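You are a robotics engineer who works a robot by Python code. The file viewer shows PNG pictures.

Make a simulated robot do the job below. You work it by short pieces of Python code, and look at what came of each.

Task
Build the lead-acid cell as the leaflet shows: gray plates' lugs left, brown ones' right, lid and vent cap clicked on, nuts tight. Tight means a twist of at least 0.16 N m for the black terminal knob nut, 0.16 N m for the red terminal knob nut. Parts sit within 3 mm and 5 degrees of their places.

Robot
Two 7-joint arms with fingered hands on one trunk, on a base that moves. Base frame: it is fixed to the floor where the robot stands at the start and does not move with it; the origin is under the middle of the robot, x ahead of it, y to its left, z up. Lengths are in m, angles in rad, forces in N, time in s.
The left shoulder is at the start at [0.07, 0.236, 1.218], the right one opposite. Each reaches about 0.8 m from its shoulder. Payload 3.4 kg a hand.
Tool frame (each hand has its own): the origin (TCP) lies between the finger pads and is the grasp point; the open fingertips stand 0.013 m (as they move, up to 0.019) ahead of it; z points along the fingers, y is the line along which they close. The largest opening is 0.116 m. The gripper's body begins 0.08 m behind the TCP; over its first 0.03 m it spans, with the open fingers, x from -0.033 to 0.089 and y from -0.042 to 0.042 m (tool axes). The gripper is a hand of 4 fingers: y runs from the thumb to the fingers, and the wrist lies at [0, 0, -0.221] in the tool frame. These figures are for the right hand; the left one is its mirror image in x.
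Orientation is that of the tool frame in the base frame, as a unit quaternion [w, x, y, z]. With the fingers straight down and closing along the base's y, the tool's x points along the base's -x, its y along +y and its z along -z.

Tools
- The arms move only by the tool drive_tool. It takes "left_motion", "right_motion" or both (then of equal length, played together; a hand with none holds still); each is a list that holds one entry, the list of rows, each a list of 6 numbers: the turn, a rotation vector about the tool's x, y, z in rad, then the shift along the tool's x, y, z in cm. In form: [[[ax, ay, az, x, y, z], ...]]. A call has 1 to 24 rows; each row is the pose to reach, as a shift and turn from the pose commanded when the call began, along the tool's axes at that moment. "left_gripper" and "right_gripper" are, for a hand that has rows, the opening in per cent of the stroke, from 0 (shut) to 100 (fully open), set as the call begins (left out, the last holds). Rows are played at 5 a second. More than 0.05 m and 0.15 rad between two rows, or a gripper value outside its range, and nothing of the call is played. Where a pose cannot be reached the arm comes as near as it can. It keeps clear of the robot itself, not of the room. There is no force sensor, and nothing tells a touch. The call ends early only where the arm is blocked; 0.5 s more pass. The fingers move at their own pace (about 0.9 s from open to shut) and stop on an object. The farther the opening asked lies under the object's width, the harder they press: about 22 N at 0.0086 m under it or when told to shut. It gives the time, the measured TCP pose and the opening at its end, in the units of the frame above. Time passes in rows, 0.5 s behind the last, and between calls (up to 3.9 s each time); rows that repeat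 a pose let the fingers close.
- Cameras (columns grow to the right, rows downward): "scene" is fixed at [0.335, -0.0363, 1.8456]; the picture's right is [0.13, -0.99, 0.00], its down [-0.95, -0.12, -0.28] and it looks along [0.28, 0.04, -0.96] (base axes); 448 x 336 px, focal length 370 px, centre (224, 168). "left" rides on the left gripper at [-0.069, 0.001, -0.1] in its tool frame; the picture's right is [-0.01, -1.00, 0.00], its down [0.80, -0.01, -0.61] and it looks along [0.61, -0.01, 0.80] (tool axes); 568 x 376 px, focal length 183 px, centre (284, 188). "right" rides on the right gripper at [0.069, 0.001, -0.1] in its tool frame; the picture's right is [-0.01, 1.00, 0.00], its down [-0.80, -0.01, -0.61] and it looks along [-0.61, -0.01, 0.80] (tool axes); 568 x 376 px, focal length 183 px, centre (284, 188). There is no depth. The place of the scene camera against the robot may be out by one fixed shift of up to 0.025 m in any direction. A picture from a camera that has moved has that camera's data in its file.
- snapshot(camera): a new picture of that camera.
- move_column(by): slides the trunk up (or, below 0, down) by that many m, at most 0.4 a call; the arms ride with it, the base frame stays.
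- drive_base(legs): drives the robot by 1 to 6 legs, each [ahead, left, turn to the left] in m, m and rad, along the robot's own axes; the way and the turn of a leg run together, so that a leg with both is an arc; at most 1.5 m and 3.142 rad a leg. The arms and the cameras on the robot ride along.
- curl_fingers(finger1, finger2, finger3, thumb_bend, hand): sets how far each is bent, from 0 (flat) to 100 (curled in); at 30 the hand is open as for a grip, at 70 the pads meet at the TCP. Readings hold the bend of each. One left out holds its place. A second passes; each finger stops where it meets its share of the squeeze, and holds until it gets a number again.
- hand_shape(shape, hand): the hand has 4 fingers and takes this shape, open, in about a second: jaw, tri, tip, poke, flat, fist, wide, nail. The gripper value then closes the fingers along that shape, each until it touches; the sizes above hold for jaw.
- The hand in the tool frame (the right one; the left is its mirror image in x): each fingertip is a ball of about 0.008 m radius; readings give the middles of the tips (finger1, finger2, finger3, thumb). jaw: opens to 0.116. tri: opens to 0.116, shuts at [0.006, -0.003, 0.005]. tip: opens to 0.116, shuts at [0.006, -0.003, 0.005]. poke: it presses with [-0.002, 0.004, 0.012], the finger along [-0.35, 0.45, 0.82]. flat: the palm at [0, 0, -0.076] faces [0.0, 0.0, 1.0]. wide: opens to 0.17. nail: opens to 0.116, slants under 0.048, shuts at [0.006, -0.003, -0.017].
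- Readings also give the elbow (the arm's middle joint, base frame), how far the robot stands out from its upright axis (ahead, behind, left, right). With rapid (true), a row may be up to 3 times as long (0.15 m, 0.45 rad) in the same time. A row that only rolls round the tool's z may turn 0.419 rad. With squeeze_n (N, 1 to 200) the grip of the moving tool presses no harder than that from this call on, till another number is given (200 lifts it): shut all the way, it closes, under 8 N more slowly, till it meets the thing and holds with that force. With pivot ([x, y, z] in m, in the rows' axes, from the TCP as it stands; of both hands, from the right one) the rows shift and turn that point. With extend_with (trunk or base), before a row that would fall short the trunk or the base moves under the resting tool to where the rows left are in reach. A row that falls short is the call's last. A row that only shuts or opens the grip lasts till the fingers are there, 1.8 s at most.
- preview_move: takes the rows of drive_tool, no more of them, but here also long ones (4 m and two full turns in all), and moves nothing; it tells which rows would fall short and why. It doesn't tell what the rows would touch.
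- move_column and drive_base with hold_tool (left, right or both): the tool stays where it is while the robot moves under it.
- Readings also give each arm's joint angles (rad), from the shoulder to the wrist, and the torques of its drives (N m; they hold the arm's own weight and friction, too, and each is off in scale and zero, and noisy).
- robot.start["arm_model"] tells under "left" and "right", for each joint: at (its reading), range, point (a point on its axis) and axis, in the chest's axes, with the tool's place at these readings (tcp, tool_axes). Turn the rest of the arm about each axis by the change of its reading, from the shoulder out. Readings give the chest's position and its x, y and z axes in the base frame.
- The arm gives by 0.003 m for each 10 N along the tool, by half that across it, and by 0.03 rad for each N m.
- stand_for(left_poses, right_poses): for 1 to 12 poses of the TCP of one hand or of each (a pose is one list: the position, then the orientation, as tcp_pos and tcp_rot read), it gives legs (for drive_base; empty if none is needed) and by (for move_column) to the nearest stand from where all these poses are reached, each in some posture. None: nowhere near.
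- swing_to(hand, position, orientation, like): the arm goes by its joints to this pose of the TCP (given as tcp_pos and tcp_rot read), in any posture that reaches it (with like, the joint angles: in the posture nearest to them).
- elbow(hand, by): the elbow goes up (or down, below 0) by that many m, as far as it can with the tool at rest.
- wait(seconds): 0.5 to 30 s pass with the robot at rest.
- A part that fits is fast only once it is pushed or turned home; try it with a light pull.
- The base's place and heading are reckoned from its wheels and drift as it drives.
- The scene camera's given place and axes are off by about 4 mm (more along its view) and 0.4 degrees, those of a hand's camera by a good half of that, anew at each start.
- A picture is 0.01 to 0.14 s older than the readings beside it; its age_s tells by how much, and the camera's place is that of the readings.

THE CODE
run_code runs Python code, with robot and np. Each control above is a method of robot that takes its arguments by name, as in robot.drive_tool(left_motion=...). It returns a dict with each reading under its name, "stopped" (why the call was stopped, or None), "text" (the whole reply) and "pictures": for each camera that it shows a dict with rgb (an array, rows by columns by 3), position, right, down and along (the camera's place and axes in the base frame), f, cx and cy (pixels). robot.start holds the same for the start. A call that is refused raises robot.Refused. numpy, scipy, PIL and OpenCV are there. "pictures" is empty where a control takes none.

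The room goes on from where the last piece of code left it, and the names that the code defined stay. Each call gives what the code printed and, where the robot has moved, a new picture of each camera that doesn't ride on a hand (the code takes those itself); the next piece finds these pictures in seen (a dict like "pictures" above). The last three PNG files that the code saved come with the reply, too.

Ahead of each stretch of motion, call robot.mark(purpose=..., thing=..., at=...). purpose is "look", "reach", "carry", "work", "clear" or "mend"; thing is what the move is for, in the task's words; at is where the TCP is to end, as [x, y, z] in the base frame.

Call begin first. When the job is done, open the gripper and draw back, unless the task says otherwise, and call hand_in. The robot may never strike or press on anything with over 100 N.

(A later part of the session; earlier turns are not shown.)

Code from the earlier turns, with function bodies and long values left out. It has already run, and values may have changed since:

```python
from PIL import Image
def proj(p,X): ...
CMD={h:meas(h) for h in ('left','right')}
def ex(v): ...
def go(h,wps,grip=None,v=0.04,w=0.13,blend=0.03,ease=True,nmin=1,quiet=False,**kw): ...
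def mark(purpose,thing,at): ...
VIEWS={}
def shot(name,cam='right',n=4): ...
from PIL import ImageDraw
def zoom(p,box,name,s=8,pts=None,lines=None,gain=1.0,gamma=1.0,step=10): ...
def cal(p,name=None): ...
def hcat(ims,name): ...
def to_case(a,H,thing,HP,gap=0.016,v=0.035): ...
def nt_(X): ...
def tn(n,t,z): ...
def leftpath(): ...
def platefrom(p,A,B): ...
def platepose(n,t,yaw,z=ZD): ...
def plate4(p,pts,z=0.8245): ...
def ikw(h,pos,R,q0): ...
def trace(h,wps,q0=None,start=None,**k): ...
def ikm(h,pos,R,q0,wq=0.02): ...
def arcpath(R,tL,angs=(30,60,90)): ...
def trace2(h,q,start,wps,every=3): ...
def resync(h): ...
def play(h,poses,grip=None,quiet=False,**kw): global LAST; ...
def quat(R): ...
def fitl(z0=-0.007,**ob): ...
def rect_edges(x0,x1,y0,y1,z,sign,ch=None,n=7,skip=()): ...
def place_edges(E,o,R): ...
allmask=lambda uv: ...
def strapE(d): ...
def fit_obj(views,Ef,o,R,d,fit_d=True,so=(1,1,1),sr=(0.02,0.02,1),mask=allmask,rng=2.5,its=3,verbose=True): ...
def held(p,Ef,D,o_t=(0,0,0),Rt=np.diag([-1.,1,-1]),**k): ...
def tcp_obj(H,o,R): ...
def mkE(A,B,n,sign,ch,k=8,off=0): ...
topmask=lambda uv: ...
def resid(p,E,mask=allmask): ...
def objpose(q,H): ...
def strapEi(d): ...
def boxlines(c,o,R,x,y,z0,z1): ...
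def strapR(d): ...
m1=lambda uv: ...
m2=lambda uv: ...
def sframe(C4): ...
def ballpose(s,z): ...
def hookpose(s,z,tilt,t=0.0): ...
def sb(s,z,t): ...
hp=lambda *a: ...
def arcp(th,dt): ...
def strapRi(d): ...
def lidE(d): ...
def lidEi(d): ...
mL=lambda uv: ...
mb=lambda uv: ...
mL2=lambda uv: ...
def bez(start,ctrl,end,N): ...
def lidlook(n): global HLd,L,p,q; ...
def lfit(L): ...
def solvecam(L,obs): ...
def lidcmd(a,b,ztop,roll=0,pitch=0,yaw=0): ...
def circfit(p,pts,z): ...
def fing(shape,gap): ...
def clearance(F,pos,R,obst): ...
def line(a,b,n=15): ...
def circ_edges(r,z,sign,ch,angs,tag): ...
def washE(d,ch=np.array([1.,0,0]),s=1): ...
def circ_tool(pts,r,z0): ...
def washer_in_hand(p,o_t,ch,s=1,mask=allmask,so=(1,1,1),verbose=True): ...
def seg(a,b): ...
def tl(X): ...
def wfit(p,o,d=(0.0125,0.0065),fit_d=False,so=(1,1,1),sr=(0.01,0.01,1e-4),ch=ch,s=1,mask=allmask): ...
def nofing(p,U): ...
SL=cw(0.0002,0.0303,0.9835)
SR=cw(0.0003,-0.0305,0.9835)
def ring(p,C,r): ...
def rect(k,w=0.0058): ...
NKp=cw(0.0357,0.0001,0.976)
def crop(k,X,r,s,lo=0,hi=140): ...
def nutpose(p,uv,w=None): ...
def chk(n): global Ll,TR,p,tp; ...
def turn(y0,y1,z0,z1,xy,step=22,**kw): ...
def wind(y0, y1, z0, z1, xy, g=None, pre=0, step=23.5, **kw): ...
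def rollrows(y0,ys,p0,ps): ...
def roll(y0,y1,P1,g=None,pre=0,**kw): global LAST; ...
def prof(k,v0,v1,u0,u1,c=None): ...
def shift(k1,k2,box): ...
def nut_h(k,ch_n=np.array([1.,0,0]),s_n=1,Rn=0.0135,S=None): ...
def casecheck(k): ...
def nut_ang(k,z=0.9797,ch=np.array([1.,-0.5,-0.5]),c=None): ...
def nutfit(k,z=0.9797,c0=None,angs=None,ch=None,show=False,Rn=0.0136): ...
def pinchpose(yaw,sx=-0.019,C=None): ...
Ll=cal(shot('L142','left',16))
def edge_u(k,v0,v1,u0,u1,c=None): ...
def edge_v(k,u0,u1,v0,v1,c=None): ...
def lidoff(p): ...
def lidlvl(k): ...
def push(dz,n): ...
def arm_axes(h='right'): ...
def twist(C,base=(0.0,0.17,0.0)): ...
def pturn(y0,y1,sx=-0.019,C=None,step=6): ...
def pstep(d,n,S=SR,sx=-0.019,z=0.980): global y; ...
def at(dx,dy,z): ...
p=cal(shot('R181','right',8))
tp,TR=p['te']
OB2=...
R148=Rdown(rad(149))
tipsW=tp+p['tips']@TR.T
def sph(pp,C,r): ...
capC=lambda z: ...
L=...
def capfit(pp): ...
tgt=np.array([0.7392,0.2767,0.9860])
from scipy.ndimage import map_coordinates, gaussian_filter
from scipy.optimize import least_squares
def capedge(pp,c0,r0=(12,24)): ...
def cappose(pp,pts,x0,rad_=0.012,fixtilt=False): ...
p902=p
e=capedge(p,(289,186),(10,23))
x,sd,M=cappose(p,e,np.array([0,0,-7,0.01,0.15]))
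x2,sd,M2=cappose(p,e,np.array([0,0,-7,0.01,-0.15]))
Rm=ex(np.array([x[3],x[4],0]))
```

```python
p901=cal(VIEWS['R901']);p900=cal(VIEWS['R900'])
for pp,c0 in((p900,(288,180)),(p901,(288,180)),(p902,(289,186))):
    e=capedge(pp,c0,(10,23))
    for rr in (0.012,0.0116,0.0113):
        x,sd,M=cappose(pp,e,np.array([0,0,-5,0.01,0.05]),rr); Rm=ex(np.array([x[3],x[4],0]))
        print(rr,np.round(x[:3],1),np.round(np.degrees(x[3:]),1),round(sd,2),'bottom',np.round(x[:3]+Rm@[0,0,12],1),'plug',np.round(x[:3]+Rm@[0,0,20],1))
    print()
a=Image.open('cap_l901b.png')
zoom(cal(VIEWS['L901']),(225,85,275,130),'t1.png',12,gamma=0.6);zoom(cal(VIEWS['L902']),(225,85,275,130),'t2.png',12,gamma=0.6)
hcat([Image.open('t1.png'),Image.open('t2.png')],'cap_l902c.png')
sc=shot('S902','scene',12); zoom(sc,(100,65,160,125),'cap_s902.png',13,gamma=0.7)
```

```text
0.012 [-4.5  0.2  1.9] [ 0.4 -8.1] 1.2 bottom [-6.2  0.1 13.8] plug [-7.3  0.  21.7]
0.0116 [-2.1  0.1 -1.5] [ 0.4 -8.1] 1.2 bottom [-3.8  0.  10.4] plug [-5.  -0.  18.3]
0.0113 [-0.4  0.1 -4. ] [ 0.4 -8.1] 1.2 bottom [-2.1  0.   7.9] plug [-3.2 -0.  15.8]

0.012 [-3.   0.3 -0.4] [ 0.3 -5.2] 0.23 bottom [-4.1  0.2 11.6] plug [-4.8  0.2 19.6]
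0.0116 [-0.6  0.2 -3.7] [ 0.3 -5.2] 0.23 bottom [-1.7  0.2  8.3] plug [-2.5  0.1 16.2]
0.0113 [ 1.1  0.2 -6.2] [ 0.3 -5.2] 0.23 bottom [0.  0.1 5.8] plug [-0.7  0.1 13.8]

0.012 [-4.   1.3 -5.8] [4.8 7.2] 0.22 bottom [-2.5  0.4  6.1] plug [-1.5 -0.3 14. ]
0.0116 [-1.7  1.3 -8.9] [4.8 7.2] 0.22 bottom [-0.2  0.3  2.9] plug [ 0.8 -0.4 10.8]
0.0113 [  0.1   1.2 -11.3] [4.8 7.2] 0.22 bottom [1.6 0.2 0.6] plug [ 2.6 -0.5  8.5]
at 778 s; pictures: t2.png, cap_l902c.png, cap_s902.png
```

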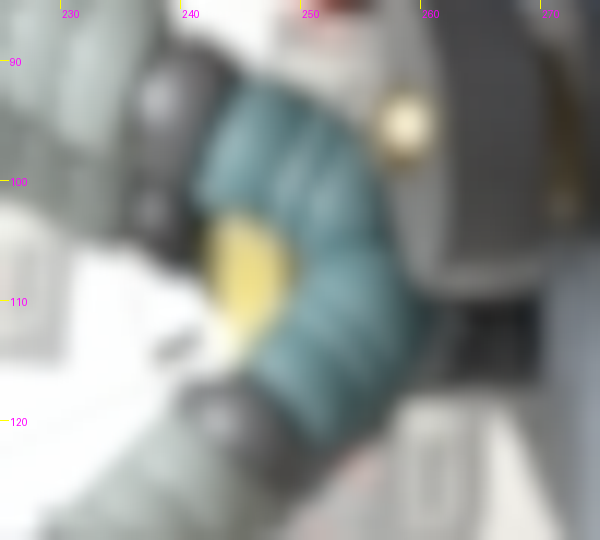

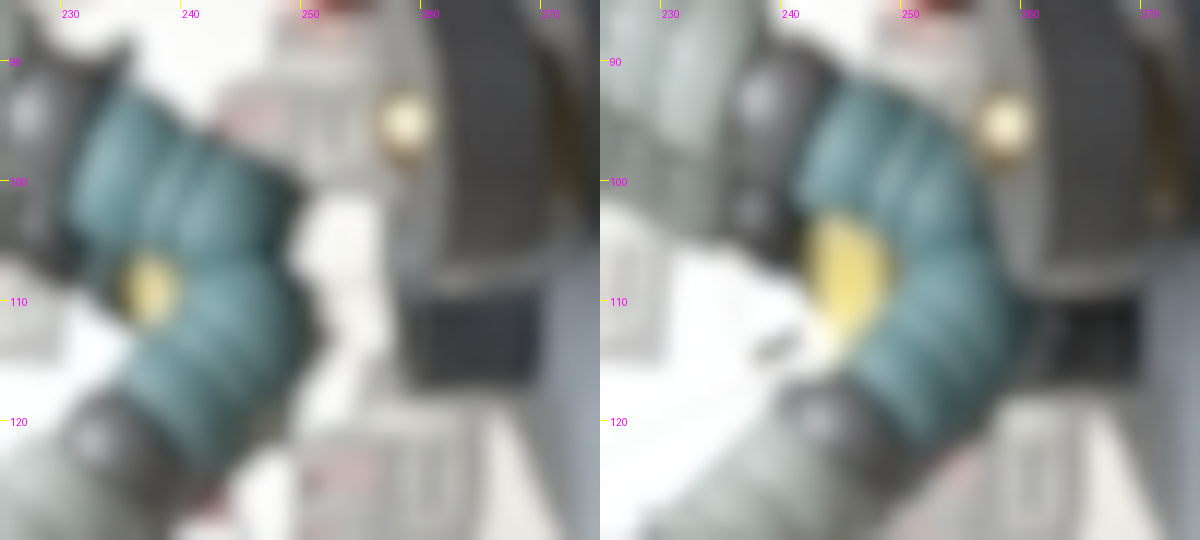

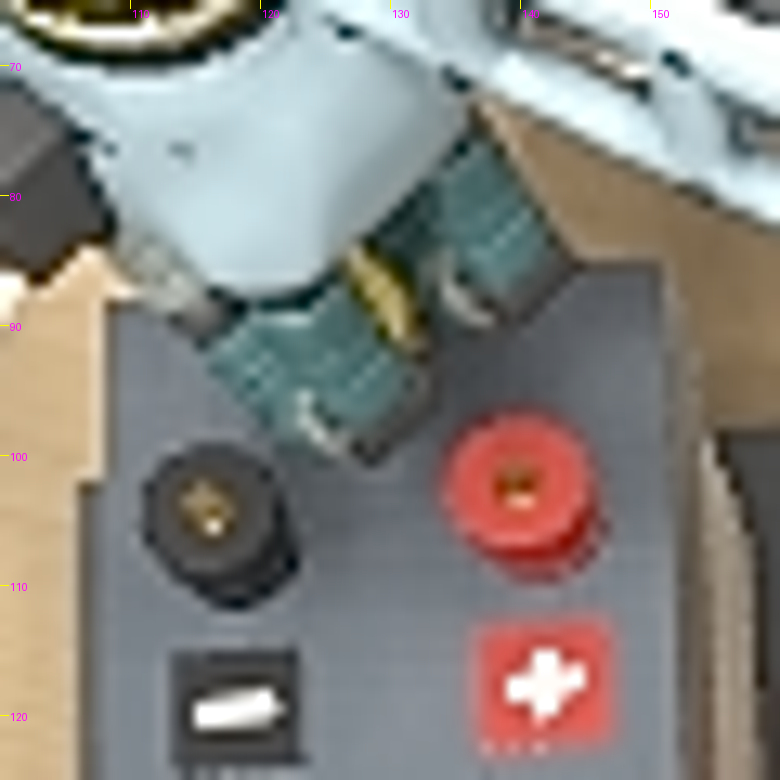

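```python
rows=[]
for k,v in VIEWS.items():
    if v['cam']=='scene': continue
    try: q=cal(v)
    except Exception as e_: continue
    d=NKp-np.array(q['position']);dist=np.linalg.norm(d)
    if dist>0.26: continue
    if d@np.array(q['along'])<=0: continue
    u=proj(q,NKp)
    if 10<u[0]<558 and 10<u[1]<366: rows.append((k,v['cam'],round(dist,3),np.round(u).tolist(),round(np.degrees(np.arcsin(-d[2]/dist)))))
print(len(rows))
for r_ in rows[-110:]: print(r_)
```

```text
101
('R3', 'right', np.float64(0.128), [231.0, 188.0], 50)
('tmp', 'left', np.float64(0.146), [196.0, 186.0], 46)
('L7', 'left', np.float64(0.172), [208.0, 163.0], 54)
('L8', 'left', np.float64(0.122), [174.0, 221.0], 36)
('L9', 'left', np.float64(0.126), [178.0, 216.0], 37)
('R14', 'right', np.float64(0.159), [286.0, 196.0], 51)
('R15', 'right', np.float64(0.137), [247.0, 226.0], 40)
('R16', 'right', np.float64(0.131), [244.0, 238.0], 37)
('R17', 'right', np.float64(0.131), [244.0, 239.0], 36)
('R18', 'right', np.float64(0.163), [253.0, 195.0], 50)
('R30', 'right', np.float64(0.144), [187.0, 82.0], 64)
('R38', 'right', np.float64(0.226), [47.0, 337.0], -19)
('R43', 'right', np.float64(0.14), [329.0, 228.0], 39)
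('R44', 'right', np.float64(0.133), [333.0, 242.0], 35)
('R45', 'right', np.float64(0.17), [321.0, 189.0], 51)
('R51', 'right', np.float64(0.184), [285.0, 178.0], 57)
('R56', 'right', np.float64(0.192), [286.0, 173.0], 58)
('R57', 'right', np.float64(0.147), [289.0, 209.0], 46)
('R58', 'right', np.float64(0.14), [286.0, 224.0], 41)
('R59', 'right', np.float64(0.14), [285.0, 221.0], 45)
('R60', 'right', np.float64(0.14), [290.0, 220.0], 43)
('R61', 'right', np.float64(0.138), [285.0, 225.0], 42)
('R62', 'right', np.float64(0.133), [289.0, 231.0], 40)
('R63', 'right', np.float64(0.133), [287.0, 234.0], 39)
('R64', 'right', np.float64(0.132), [287.0, 232.0], 40)
('R65', 'right', np.float64(0.133), [287.0, 231.0], 40)
('R66', 'right', np.float64(0.177), [286.0, 184.0], 54)
('R67', 'right', np.float64(0.242), [477.0, 208.0], 31)
('R79', 'right', np.float64(0.114), [247.0, 63.0], 80)
('R80', 'right', np.float64(0.114), [247.0, 63.0], 80)
('R88', 'right', np.float64(0.097), [286.0, 103.0], 77)
('R89', 'right', np.float64(0.081), [280.0, 111.0], 75)
('R90', 'right', np.float64(0.081), [280.0, 111.0], 75)
('R98', 'right', np.float64(0.125), [216.0, 178.0], 51)
('R99', 'right', np.float64(0.113), [205.0, 198.0], 45)
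('R100', 'right', np.float64(0.109), [203.0, 199.0], 44)
('R110', 'right', np.float64(0.153), [345.0, 157.0], 57)
('R111', 'right', np.float64(0.149), [350.0, 160.0], 56)
('R112', 'right', np.float64(0.143), [353.0, 164.0], 55)
('R113', 'right', np.float64(0.137), [355.0, 170.0], 53)
('R114', 'right', np.float64(0.109), [290.0, 92.0], 80)
('R115', 'right', np.float64(0.144), [233.0, 197.0], 47)
('R116', 'right', np.float64(0.149), [333.0, 206.0], 45)
('R117', 'right', np.float64(0.138), [351.0, 184.0], 49)
('R118', 'right', np.float64(0.148), [334.0, 208.0], 45)
('R119', 'right', np.float64(0.139), [354.0, 187.0], 49)
('R120', 'right', np.float64(0.125), [217.0, 161.0], 55)
('R121', 'right', np.float64(0.146), [335.0, 208.0], 44)
('R122', 'right', np.float64(0.138), [354.0, 187.0], 49)
('R123', 'right', np.float64(0.105), [309.0, 101.0], 76)
('R124', 'right', np.float64(0.137), [223.0, 191.0], 48)
('R125', 'right', np.float64(0.147), [335.0, 211.0], 44)
('R126', 'right', np.float64(0.136), [354.0, 187.0], 49)
('R127', 'right', np.float64(0.104), [310.0, 98.0], 77)
('R128', 'right', np.float64(0.117), [217.0, 144.0], 59)
('R129', 'right', np.float64(0.137), [223.0, 193.0], 47)
('R130', 'right', np.float64(0.137), [223.0, 193.0], 47)
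('R131', 'right', np.float64(0.104), [260.0, 101.0], 76)
('R132', 'right', np.float64(0.104), [259.0, 102.0], 76)
('R133', 'right', np.float64(0.109), [233.0, 117.0], 68)
('R134', 'right', np.float64(0.126), [213.0, 168.0], 53)
('R135', 'right', np.float64(0.125), [215.0, 168.0], 53)
('R136', 'right', np.float64(0.13), [218.0, 180.0], 50)
('R137', 'right', np.float64(0.134), [223.0, 192.0], 48)
('R138', 'right', np.float64(0.138), [231.0, 203.0], 46)
('R139', 'right', np.float64(0.143), [241.0, 213.0], 44)
('R140', 'right', np.float64(0.147), [252.0, 219.0], 43)
('R141', 'right', np.float64(0.161), [257.0, 232.0], 39)
('R142', 'right', np.float64(0.161), [257.0, 232.0], 39)
('R143', 'right', np.float64(0.147), [286.0, 212.0], 46)
('R144', 'right', np.float64(0.132), [288.0, 232.0], 40)
('R145', 'right', np.float64(0.133), [288.0, 231.0], 40)
('R146', 'right', np.float64(0.132), [288.0, 230.0], 40)
('R147', 'right', np.float64(0.131), [288.0, 232.0], 39)
('R148', 'right', np.float64(0.132), [287.0, 231.0], 40)
('R149', 'right', np.float64(0.132), [287.0, 230.0], 40)
('R150', 'right', np.float64(0.173), [260.0, 219.0], 43)
('R151', 'right', np.float64(0.162), [258.0, 231.0], 39)
('R152', 'right', np.float64(0.162), [258.0, 231.0], 39)
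('R153', 'right', np.float64(0.164), [266.0, 235.0], 38)
('R154', 'right', np.float64(0.166), [277.0, 238.0], 38)
('R155', 'right', np.float64(0.165), [270.0, 237.0], 38)
('R160', 'right', np.float64(0.172), [293.0, 201.0], 49)
('R161', 'right', np.float64(0.162), [296.0, 211.0], 46)
('R162', 'right', np.float64(0.156), [297.0, 217.0], 44)
('R163', 'right', np.float64(0.151), [258.0, 213.0], 44)
('R164', 'right', np.float64(0.149), [256.0, 216.0], 44)
('R165', 'right', np.float64(0.149), [256.0, 217.0], 43)
('R166', 'right', np.float64(0.149), [258.0, 218.0], 43)
('R167', 'right', np.float64(0.118), [358.0, 148.0], 58)
('R168', 'right', np.float64(0.103), [316.0, 104.0], 74)
('R169', 'right', np.float64(0.103), [320.0, 59.0], 81)
('R170', 'right', np.float64(0.101), [289.0, 52.0], 88)
('R171', 'right', np.float64(0.101), [264.0, 57.0], 84)
('R172', 'right', np.float64(0.103), [250.0, 62.0], 81)
('R173', 'right', np.float64(0.105), [238.0, 71.0], 77)
('R174', 'right', np.float64(0.106), [225.0, 79.0], 73)
('R175', 'right', np.float64(0.11), [220.0, 91.0], 70)
('R176', 'right', np.float64(0.107), [224.0, 84.0], 72)
('R901', 'right', np.float64(0.141), [288.0, 160.0], 61)
('R902', 'right', np.float64(0.129), [287.0, 168.0], 59)
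at 778 s; pictures: none, as the robot has not moved
```

```python
import cv2
def ortho(q,C,z,half=0.02,res=0.0001,gamma=0.6):
    n=int(2*half/res); xs=(np.arange(n)+0.5)*res-half
    # image up = world +x, image left = world +y
    X=C[0]-xs[:,None]+0*xs[None,:]; Y=C[1]-xs[None,:]+0*xs[:,None]
    W=np.stack([X,Y,np.full_like(X,z)],-1)-np.array(q['position'])
    d=W@np.array(q['along']);u=q['cx']+q['f']*(W@np.array(q['right']))/d;v=q['cy']+q['f']*(W@np.array(q['down']))/d
    im=cv2.remap(np.array(q['rgb']).astype(np.float32),(u-0.5).astype(np.float32),(v-0.5).astype(np.float32),cv2.INTER_CUBIC)
    return np.clip(255*(np.clip(im,0,255)/255)**gamma,0,255).astype(np.uint8)
def oimg(k,C,z,rs=(0.012,0.007),**kw):
    im=Image.fromarray(ortho(cal(VIEWS[k]),C,z,**kw));d=ImageDraw.Draw(im);c=im.width/2
    for r_ in rs:
        for t in np.linspace(0,2*np.pi,36,endpoint=False): x_,y_=c+r_/1e-4*np.cos(t),c+r_/1e-4*np.sin(t); d.ellipse([x_-1,y_-1,x_+1,y_+1],fill=(0,255,0))
    d.text((4,4),k,fill=(255,0,255));return im
def grid(ims,n,name):
    w,h=ims[0].size;o=Image.new('RGB',(w*n,h*int(np.ceil(len(ims)/n))))
    for i,im in enumerate(ims):o.paste(im,((i%n)*w,(i//n)*h))
    o.save(name)
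ks=['R168','R169','R170','R171','R172','R173','R174','R175','R176','R163','R160','R152']
grid([oimg(k,NKp,0.976) for k in ks],4,'neck_g1.png')
```

```text
at 778 s; pictures: neck_g1.png
```

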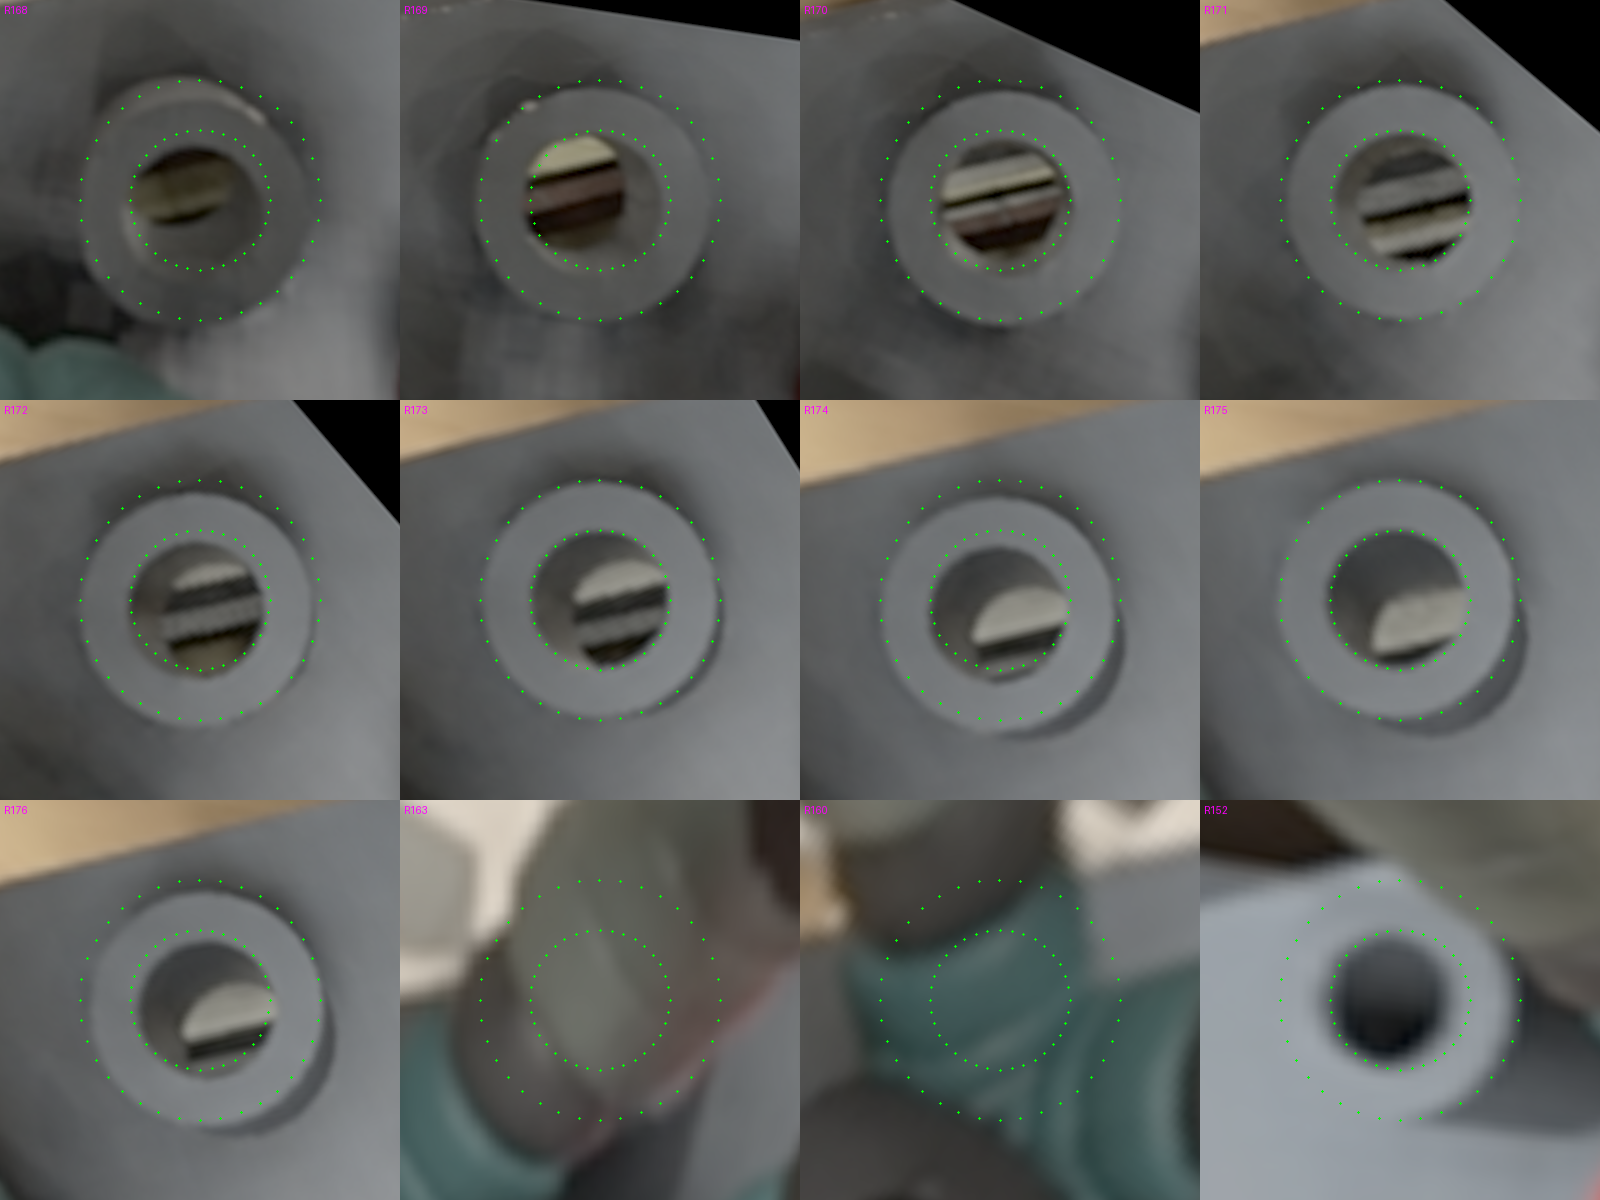

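```python
print([k for k in VIEWS.keys()][-40:])
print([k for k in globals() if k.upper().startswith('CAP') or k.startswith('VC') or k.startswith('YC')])
for k in ['R177','R178','R179','R180','R181']:
    if k in VIEWS: q=cal(VIEWS[k]);print(k,np.round(q['te'][0],4))
def yel(v):
    a=np.array(v['rgb']).astype(float);return ((a[...,0]>120)&(a[...,1]>0.78*a[...,0])&(a[...,2]<0.42*a[...,0]))
out=[]
for k,v in VIEWS.items():
    if v['cam']=='scene':continue
    m=yel(v).astype(np.uint8);n,lab,stt,cen=cv2.connectedComponentsWithStats(m)
    if n>1:
        j=1+np.argmax(stt[1:,4])
        if stt[j,4]>120: out.append((k,stt[j].tolist(),np.round(np.array(v['position']),3).tolist()))
for o in out:print(o)
```

```text
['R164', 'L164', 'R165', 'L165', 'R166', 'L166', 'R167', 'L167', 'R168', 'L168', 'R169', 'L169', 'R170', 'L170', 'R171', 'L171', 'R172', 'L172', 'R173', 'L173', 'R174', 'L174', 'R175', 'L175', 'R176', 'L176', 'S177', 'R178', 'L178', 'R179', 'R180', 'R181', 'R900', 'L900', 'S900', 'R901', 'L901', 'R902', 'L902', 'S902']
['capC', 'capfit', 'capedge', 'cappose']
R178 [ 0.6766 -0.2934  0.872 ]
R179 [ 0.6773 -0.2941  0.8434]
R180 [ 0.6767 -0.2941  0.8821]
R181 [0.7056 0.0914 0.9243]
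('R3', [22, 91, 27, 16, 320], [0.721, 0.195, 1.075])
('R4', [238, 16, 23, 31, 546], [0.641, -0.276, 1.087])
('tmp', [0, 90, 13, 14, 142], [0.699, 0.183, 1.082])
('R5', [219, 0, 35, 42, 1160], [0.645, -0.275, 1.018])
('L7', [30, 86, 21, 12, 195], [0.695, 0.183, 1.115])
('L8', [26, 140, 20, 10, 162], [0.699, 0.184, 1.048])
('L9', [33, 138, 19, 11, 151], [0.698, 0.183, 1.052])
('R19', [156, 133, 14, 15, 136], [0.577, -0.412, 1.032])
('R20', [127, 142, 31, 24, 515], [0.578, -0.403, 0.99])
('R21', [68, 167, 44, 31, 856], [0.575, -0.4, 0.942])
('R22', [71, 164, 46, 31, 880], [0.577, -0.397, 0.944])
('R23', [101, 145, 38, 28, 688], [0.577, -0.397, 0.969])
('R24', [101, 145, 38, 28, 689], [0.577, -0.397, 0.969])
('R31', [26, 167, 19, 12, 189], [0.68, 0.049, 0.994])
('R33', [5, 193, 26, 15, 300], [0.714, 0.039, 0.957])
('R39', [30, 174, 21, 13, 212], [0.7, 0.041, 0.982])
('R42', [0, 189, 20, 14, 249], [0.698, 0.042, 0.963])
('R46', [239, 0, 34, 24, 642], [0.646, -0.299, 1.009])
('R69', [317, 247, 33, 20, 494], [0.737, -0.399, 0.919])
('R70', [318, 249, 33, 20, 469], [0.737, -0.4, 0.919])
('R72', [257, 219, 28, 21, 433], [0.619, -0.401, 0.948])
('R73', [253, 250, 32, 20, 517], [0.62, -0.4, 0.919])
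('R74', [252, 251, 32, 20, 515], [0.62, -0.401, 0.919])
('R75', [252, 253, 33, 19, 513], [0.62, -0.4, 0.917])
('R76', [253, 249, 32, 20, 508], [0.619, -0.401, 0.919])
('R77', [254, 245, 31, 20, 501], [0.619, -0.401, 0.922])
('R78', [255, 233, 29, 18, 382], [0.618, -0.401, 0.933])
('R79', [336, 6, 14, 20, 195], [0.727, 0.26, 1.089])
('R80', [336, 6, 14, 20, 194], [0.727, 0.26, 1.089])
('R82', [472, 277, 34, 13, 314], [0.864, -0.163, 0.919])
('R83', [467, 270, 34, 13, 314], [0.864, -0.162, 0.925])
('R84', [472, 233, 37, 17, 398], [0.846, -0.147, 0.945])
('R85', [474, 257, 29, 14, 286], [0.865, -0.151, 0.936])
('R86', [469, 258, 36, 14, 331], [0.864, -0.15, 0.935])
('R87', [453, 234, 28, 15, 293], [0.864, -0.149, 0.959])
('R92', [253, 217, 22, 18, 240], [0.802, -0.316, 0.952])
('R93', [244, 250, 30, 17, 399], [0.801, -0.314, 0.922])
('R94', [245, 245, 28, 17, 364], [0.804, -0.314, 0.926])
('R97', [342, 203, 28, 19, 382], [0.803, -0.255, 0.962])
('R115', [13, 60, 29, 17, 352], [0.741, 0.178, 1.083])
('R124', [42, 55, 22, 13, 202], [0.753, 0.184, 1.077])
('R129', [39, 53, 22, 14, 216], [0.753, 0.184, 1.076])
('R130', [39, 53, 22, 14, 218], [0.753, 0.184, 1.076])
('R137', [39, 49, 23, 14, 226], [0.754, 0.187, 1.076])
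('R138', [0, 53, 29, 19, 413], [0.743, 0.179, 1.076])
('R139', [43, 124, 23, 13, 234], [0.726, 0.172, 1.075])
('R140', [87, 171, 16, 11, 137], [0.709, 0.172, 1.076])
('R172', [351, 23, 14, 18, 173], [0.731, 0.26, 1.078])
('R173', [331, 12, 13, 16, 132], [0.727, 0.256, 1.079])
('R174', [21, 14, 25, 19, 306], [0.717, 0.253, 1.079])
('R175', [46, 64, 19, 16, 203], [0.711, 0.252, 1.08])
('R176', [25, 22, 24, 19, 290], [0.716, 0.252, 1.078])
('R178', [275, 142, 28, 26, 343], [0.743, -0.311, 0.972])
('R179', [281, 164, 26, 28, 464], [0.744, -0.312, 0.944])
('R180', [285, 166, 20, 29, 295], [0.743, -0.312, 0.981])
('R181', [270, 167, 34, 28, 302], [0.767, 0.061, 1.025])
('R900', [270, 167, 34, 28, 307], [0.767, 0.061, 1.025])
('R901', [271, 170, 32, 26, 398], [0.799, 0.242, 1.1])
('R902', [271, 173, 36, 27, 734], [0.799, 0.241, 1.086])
at 778 s; pictures: none, as the robot has not moved
```

```python
C0=np.array([0.6770,-0.2943,0.848])
ims=[]
for k in ['R69','R82','R84','R86','R93','R97','R21','R75']:
    q=cal(VIEWS[k]);u=proj(q,C0-[0,0,0.01]);d=C0-np.array(q['position'])
    print(k,np.round(u),round(np.linalg.norm(d),3),round(np.degrees(np.arcsin(-d[2]/np.linalg.norm(d)))))
    u=np.round(u).astype(int)
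    zoom(q,(u[0]-28,u[1]-24,u[0]+28,u[1]+24),'t.png',7,gamma=0.6);ims.append(Image.open('t.png').copy())
grid(ims,4,'cap_old.png')
# leaflet step 9
zoom(cal(VIEWS['L900']),(275,160,335,205),'leaf9.png',12)
```

```text
R69 [331. 246.] 0.138 31
R82 [480. 275.] 0.238 17
R84 [484. 235.] 0.244 23
R86 [480. 257.] 0.251 20
R93 [260. 248.] 0.144 30
R97 [353. 206.] 0.172 40
R21 [101. 177.] 0.173 33
R75 [269. 251.] 0.138 30
at 778 s; pictures: t.png, cap_old.png, leaf9.png
```

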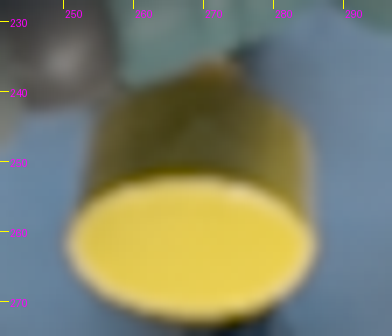

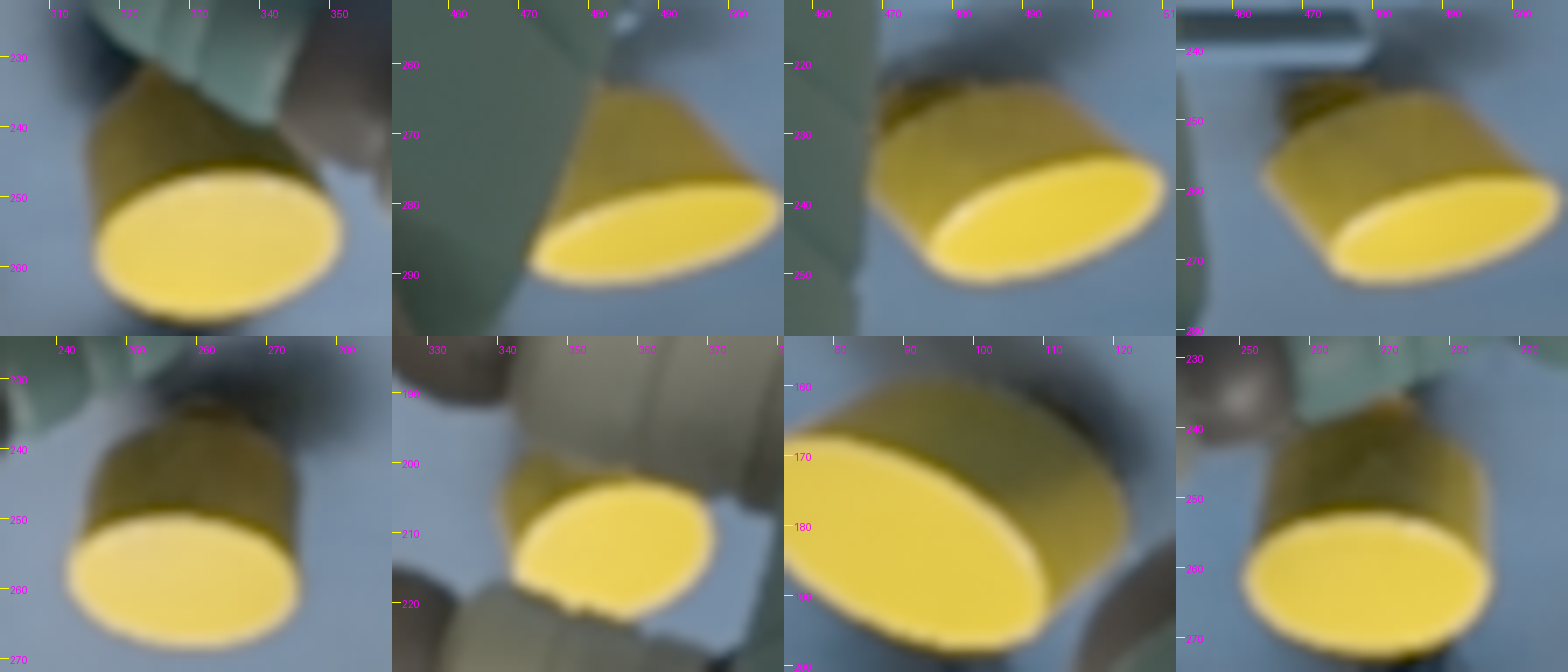

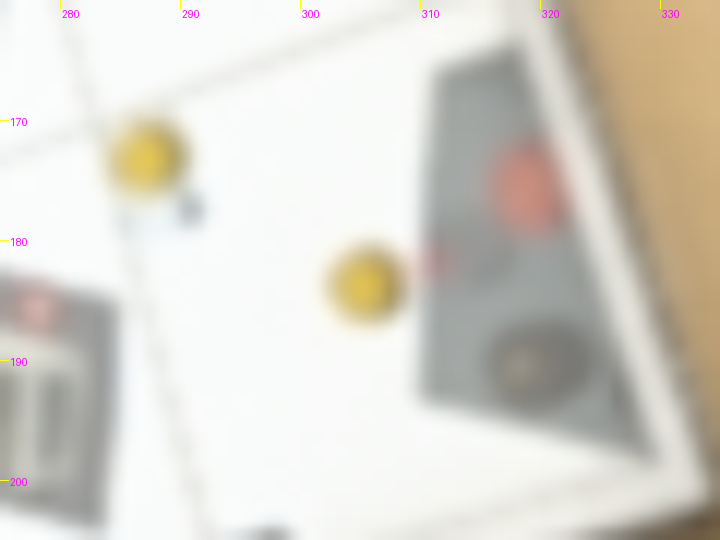

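```python
for k in ['R178','R179','R180','R181','R69','R73','R75','R93']:
    q=cal(VIEWS[k]);tp_,TR_=q['te']
    Cw=C0 if k not in('R180','R181') else tp_+TR_@[0,0.0004,-0.0046]
    c0=proj(q,Cw);r_=183*0.012/((Cw-np.array(q['position']))@np.array(q['along']))
    e=capedge(q,c0,(r_*0.45,r_*1.3)); x0=np.r_[(Cw-tp_)@TR_*1e3,0.01,0.01]
    x,sd,M=cappose(q,e,x0,0.0115); n=TR_@ex(np.array([x[3],x[4],0]))@[0,0,1]
    print(k,'tool',np.round(x[:3],1),'exp',np.round(x0[:3],1),'tilt',np.round(np.degrees(x[3:]),1),'sd',round(sd,2),'world',np.round(tp_+TR_@x[:3]*1e-3,4),np.round(np.degrees(n[:2]),1))
grid([oimg('R902',SL,0.980,rs=(0.0145,0.003)),oimg('R902',SL,0.9835,rs=(0.003,)),oimg('R901',SL,0.980,rs=(0.0145,0.003)),oimg('R901',SL,0.9835,rs=(0.003,))]+[oimg(k,SL,0.9835,rs=(0.003,0.0145)) for k in ['R170','R173','R174','R176']],4,'stud_g.png')
```

```text
R178 tool [ 1.5  0.9 24.9] exp [ 0.7  0.7 24. ] tilt [-1.6 -1.6] sd 0.17 world [ 0.6777 -0.2947  0.8471] [-2.1 -1.1]
R179 tool [ 3.3  0.5 -8.5] exp [-0.2  0.2 -4.6] tilt [-0.7  2.4] sd 0.15 world [ 0.6803 -0.2955  0.8519] [ 2.  -1.3]
R180 tool [ 0.3  0.3 -5.1] exp [-0.   0.4 -4.6] tilt [ 1.5 -4.5] sd 0.16 world [ 0.6769 -0.2944  0.8872] [-4.   2.6]
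R181 tool [-0.6  0.  -3.7] exp [-0.   0.4 -4.6] tilt [ 0.9 -6.4] sd 1.83 world [0.705  0.0917 0.928 ] [-5.5  3.5]
R69 tool [-45.6  31.2 -29.6] exp [-47.8  31.2 -29.2] tilt [ 0.6 -2.1] sd 0.16 world [ 0.6776 -0.2964  0.8484] [0.1 2.2]
R73 tool [-47.2 -12.8 -30.7] exp [-51.1 -12.8 -29.6] tilt [ 0.2 -1.6] sd 0.15 world [ 0.6756 -0.2979  0.8491] [0.7 1.5]
R75 tool [-47.1 -12.9 -32.8] exp [-51.6 -13.2 -30.8] tilt [ 0.3 -1.4] sd 0.16 world [ 0.675  -0.2984  0.85  ] [0.6 1.4]
R93 tool [-51.5 -20.7 -27.7] exp [-55.  -21.3 -26.2] tilt [-0.2 -0.2] sd 0.12 world [ 0.6806 -0.2948  0.8495] [-0.5 -0.2]
at 778 s; pictures: stud_g.png
```

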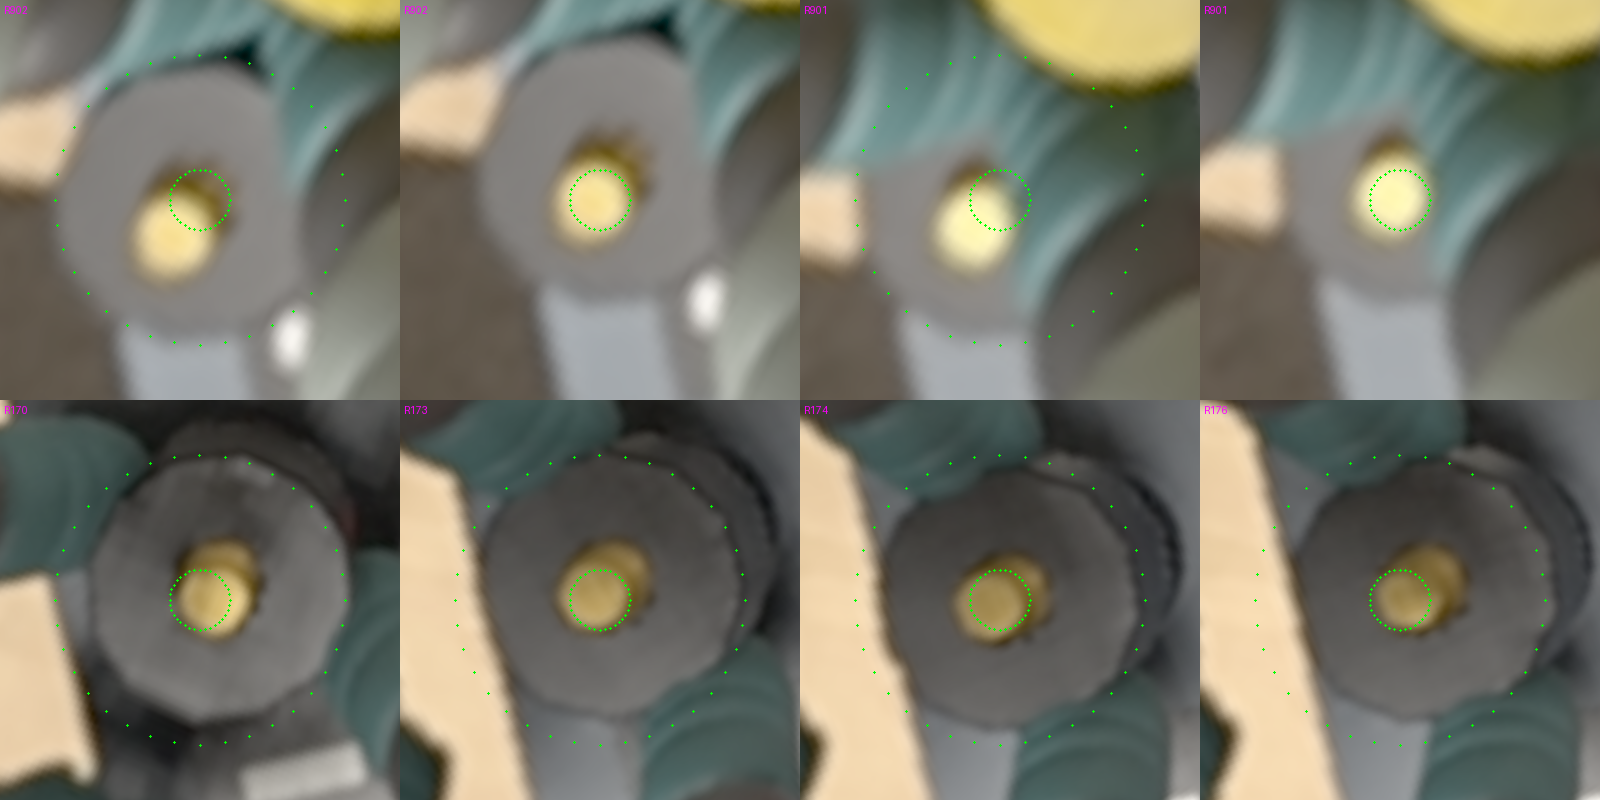

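```python
ims=[]
def cyl(q,C,Rm,r_,d): return [proj(q,C+Rm@np.array([r_*np.cos(a),r_*np.sin(a),d])) for a in np.linspace(0,2*np.pi,60)]
for k,c0 in [('R84',(493,242)),('R86',(489,265)),('R93',(258,259))]:
    q=cal(VIEWS[k]);tp_,TR_=q['te']
    a=np.array(q['rgb']).astype(float); y=(a[...,0]+a[...,1])/2-a[...,2]*0.7
    pts=[]
    for t in np.linspace(0,2*np.pi,72,endpoint=False):
        rr=np.arange(2,24,0.1);u=c0[0]+rr*np.cos(t);v=c0[1]+rr*np.sin(t);s=map_coordinates(y,[v-0.5,u-0.5],order=3);j=np.argmin(np.gradient(s));pts.append((u[j],v[j]))
    x,sd,M=cappose(q,np.array(pts),np.r_[(C0-tp_)@TR_*1e3,0.01,0.01],0.0118,fixtilt=True)
    C=tp_+TR_@x[:3]*1e-3;print(k,np.round(C,4),sd)
    u=np.round(proj(q,C-[0,0,0.008])).astype(int)
    zoom(q,(u[0]-26,u[1]-24,u[0]+26,u[1]+24),'t.png',11,gamma=0.5,lines=[M,cyl(q,C,TR_,0.012,0.012),cyl(q,C,TR_,0.006,0.020)]);ims.append(Image.open('t.png').copy())
grid(ims,3,'cap_old2.png')
p=p902;tp,TR=p['te']
e=capedge(p,(289,186),(10,23));ims=[]
for rr in (0.012,0.0117,0.0114):
    x,sd,M=cappose(p,e,np.array([0,0,-7,0.05,0.1]),rr);Rm=ex(np.array([x[3],x[4],0]));C=tp+TR@x[:3]*1e-3
    zoom(p,(263,150,315,208),'t.png',11,gamma=0.45,lines=[M,cyl(p,C,TR@Rm,0.012,0.012)]);ims.append(Image.open('t.png').copy())
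grid(ims,3,'cap_now2.png')
```

```text
R84 [ 0.6816 -0.2903  0.8491] 0.9342148401180039
R86 [ 0.6828 -0.2903  0.85  ] 1.1716665355664848
R93 [ 0.6776 -0.2944  0.8477] 0.13104603248875818
at 778 s; pictures: cap_old2.png, t.png, cap_now2.png
```

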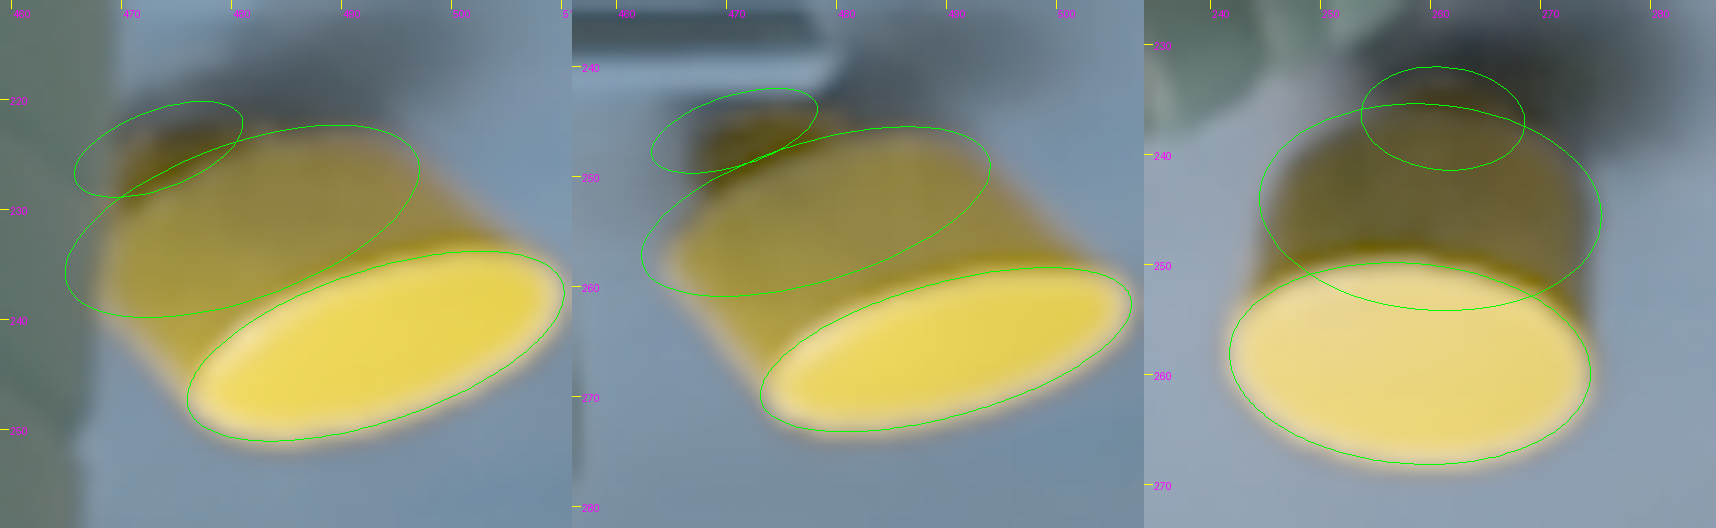

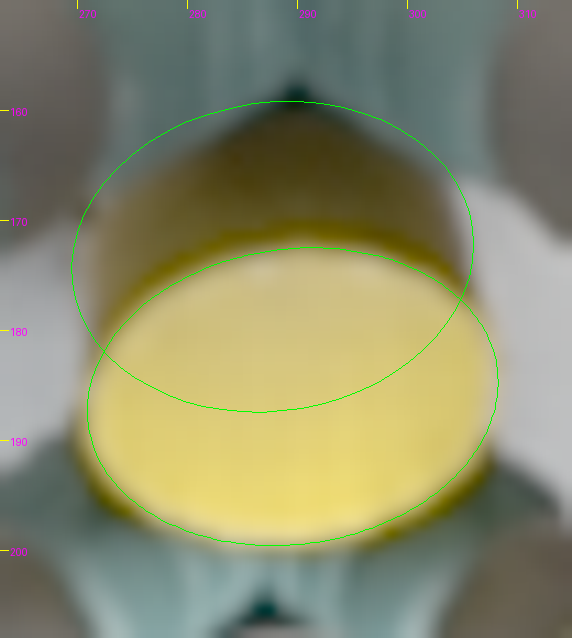

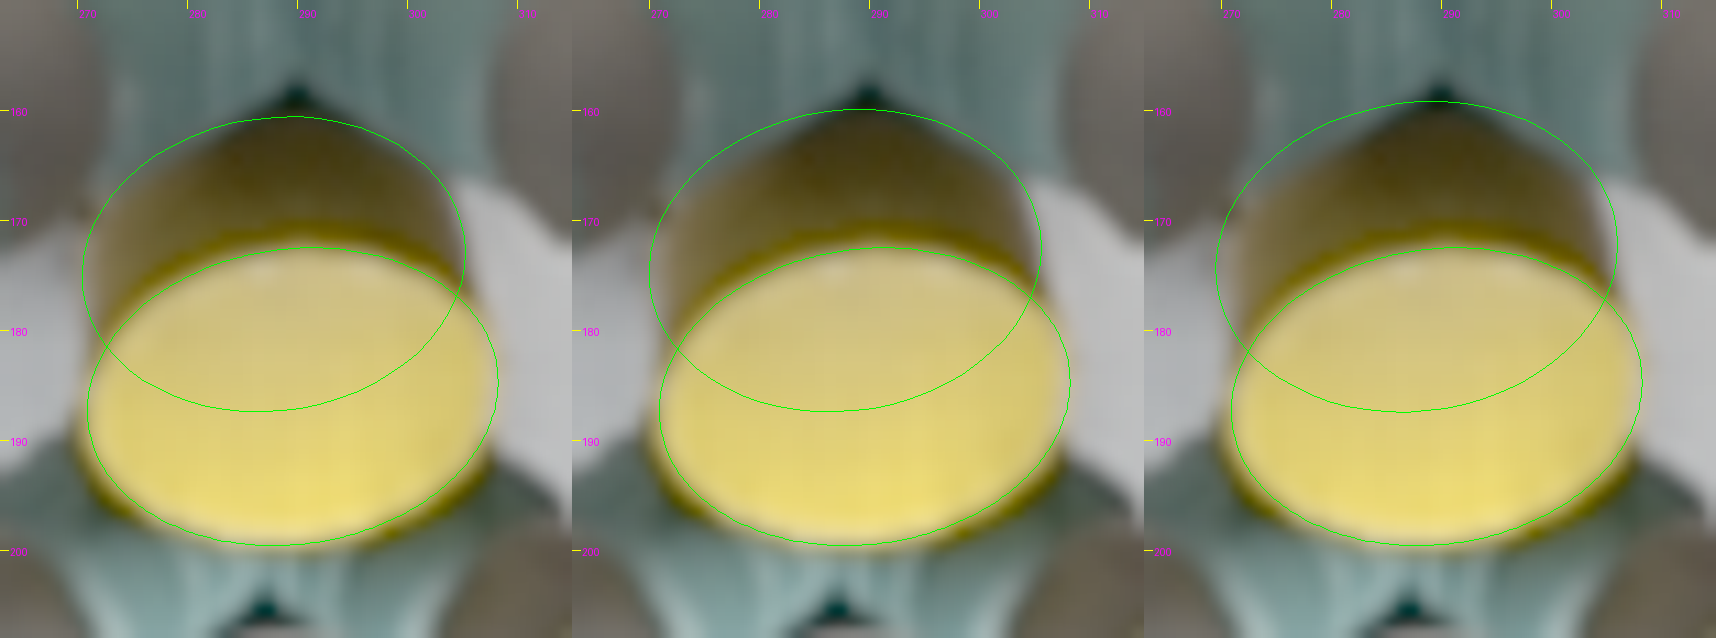

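```python
pos0,R0=CMD['right']
piv=np.array([0.001,-0.0003,0.010])
R1=R0@ex(np.radians([-3.5,-5,0]))
pos1=pos0+R0@(piv+[-0.0018,0.0008,-0.0018])-R1@piv
print(pos1, clearance(fing('jaw',0),pos1-[0,0,0.010],R1,OB2))
mark('mend','vent cap',pos1)
play('right',[(pos0+[0,0,0.0015],R0),((pos0+pos1)/2+[0,0,0.001],R0@ex(np.radians([-1.75,-2.5,0]))),(pos1,R1)],squeeze_n=7)
def capnow(n,c0=(289,186)):
    chk(n);e=capedge(p,c0,(10,23));x,sd,M=cappose(p,e,np.array([0,0,-7,0.05,0.1]),0.0116);Rm=ex(np.array([x[3],x[4],0]))
    ax=TR@Rm@[0,0,1];top=tp+TR@x[:3]*1e-3
    print('top tool',np.round(x[:3],1),'tilt',np.round(np.degrees(x[3:]),1),'sd',round(sd,2),'plug tool',np.round(x[:3]+Rm@[0,0,19],1),'hole tool',tl(NK2),'| world top',np.round(top,4),'lean deg',np.round(np.degrees(-ax[:2]),1),'plug-hole mm',np.round((top+0.019*ax-NK2)*1e3,1))
    zoom(p,(244,135,334,245),'t1.png',7,gamma=0.6,lines=[M],pts=[proj(p,SL)]);zoom(Ll,(225,75,285,130),'t2.png',14,gamma=0.6)
    hcat([Image.open('t1.png'),Image.open('t2.png')],'cap_%s.png'%n);lidlvl('L%s'%n)
NK2=NKp+[-0.001,0.0,0]
capnow(903)
```

```text
[0.7383 0.277  0.9878] (np.float64(4.3), 'nutL')
right t 779.1 pos [0.7385 0.2777 0.9866] err mm [ 0.2  0.7 -1.2] rot err deg [-0.04 -0.02 -0.24] gap 0.0001 q [1.426, 0.265, -1.312, 0.986, -1.714, 1.719, 0.182] chestz 1.215 stopped None
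[0.7389 0.278  0.9862] err [ 0.5  1.  -1.6] tips [[19.9, 8.3, 4.2], [-19.3, 6.0, 5.6], [-18.8, -5.7, 5.6], [18.7, -4.8, 5.4]] tau [19.52, -0.14, 5.64, 1.28, 0.17, 0.22, -0.04]
top tool [-0.5  1.  -9. ] tilt [5.5 7.1] sd 0.22 plug tool [ 1.9 -0.8  9.8] hole tool [ 1.1 -0.2 10.2] | world top [0.7389 0.2775 0.9953] lean deg [-2.8 -0.5] plug-hole mm [1.  0.2 0.3]
L903 lid (px, minus = up): left front 0.04 left mid 0.04 right front 0.09
at 779 s; pictures: scene, t1.png, t2.png, cap_903.png
```

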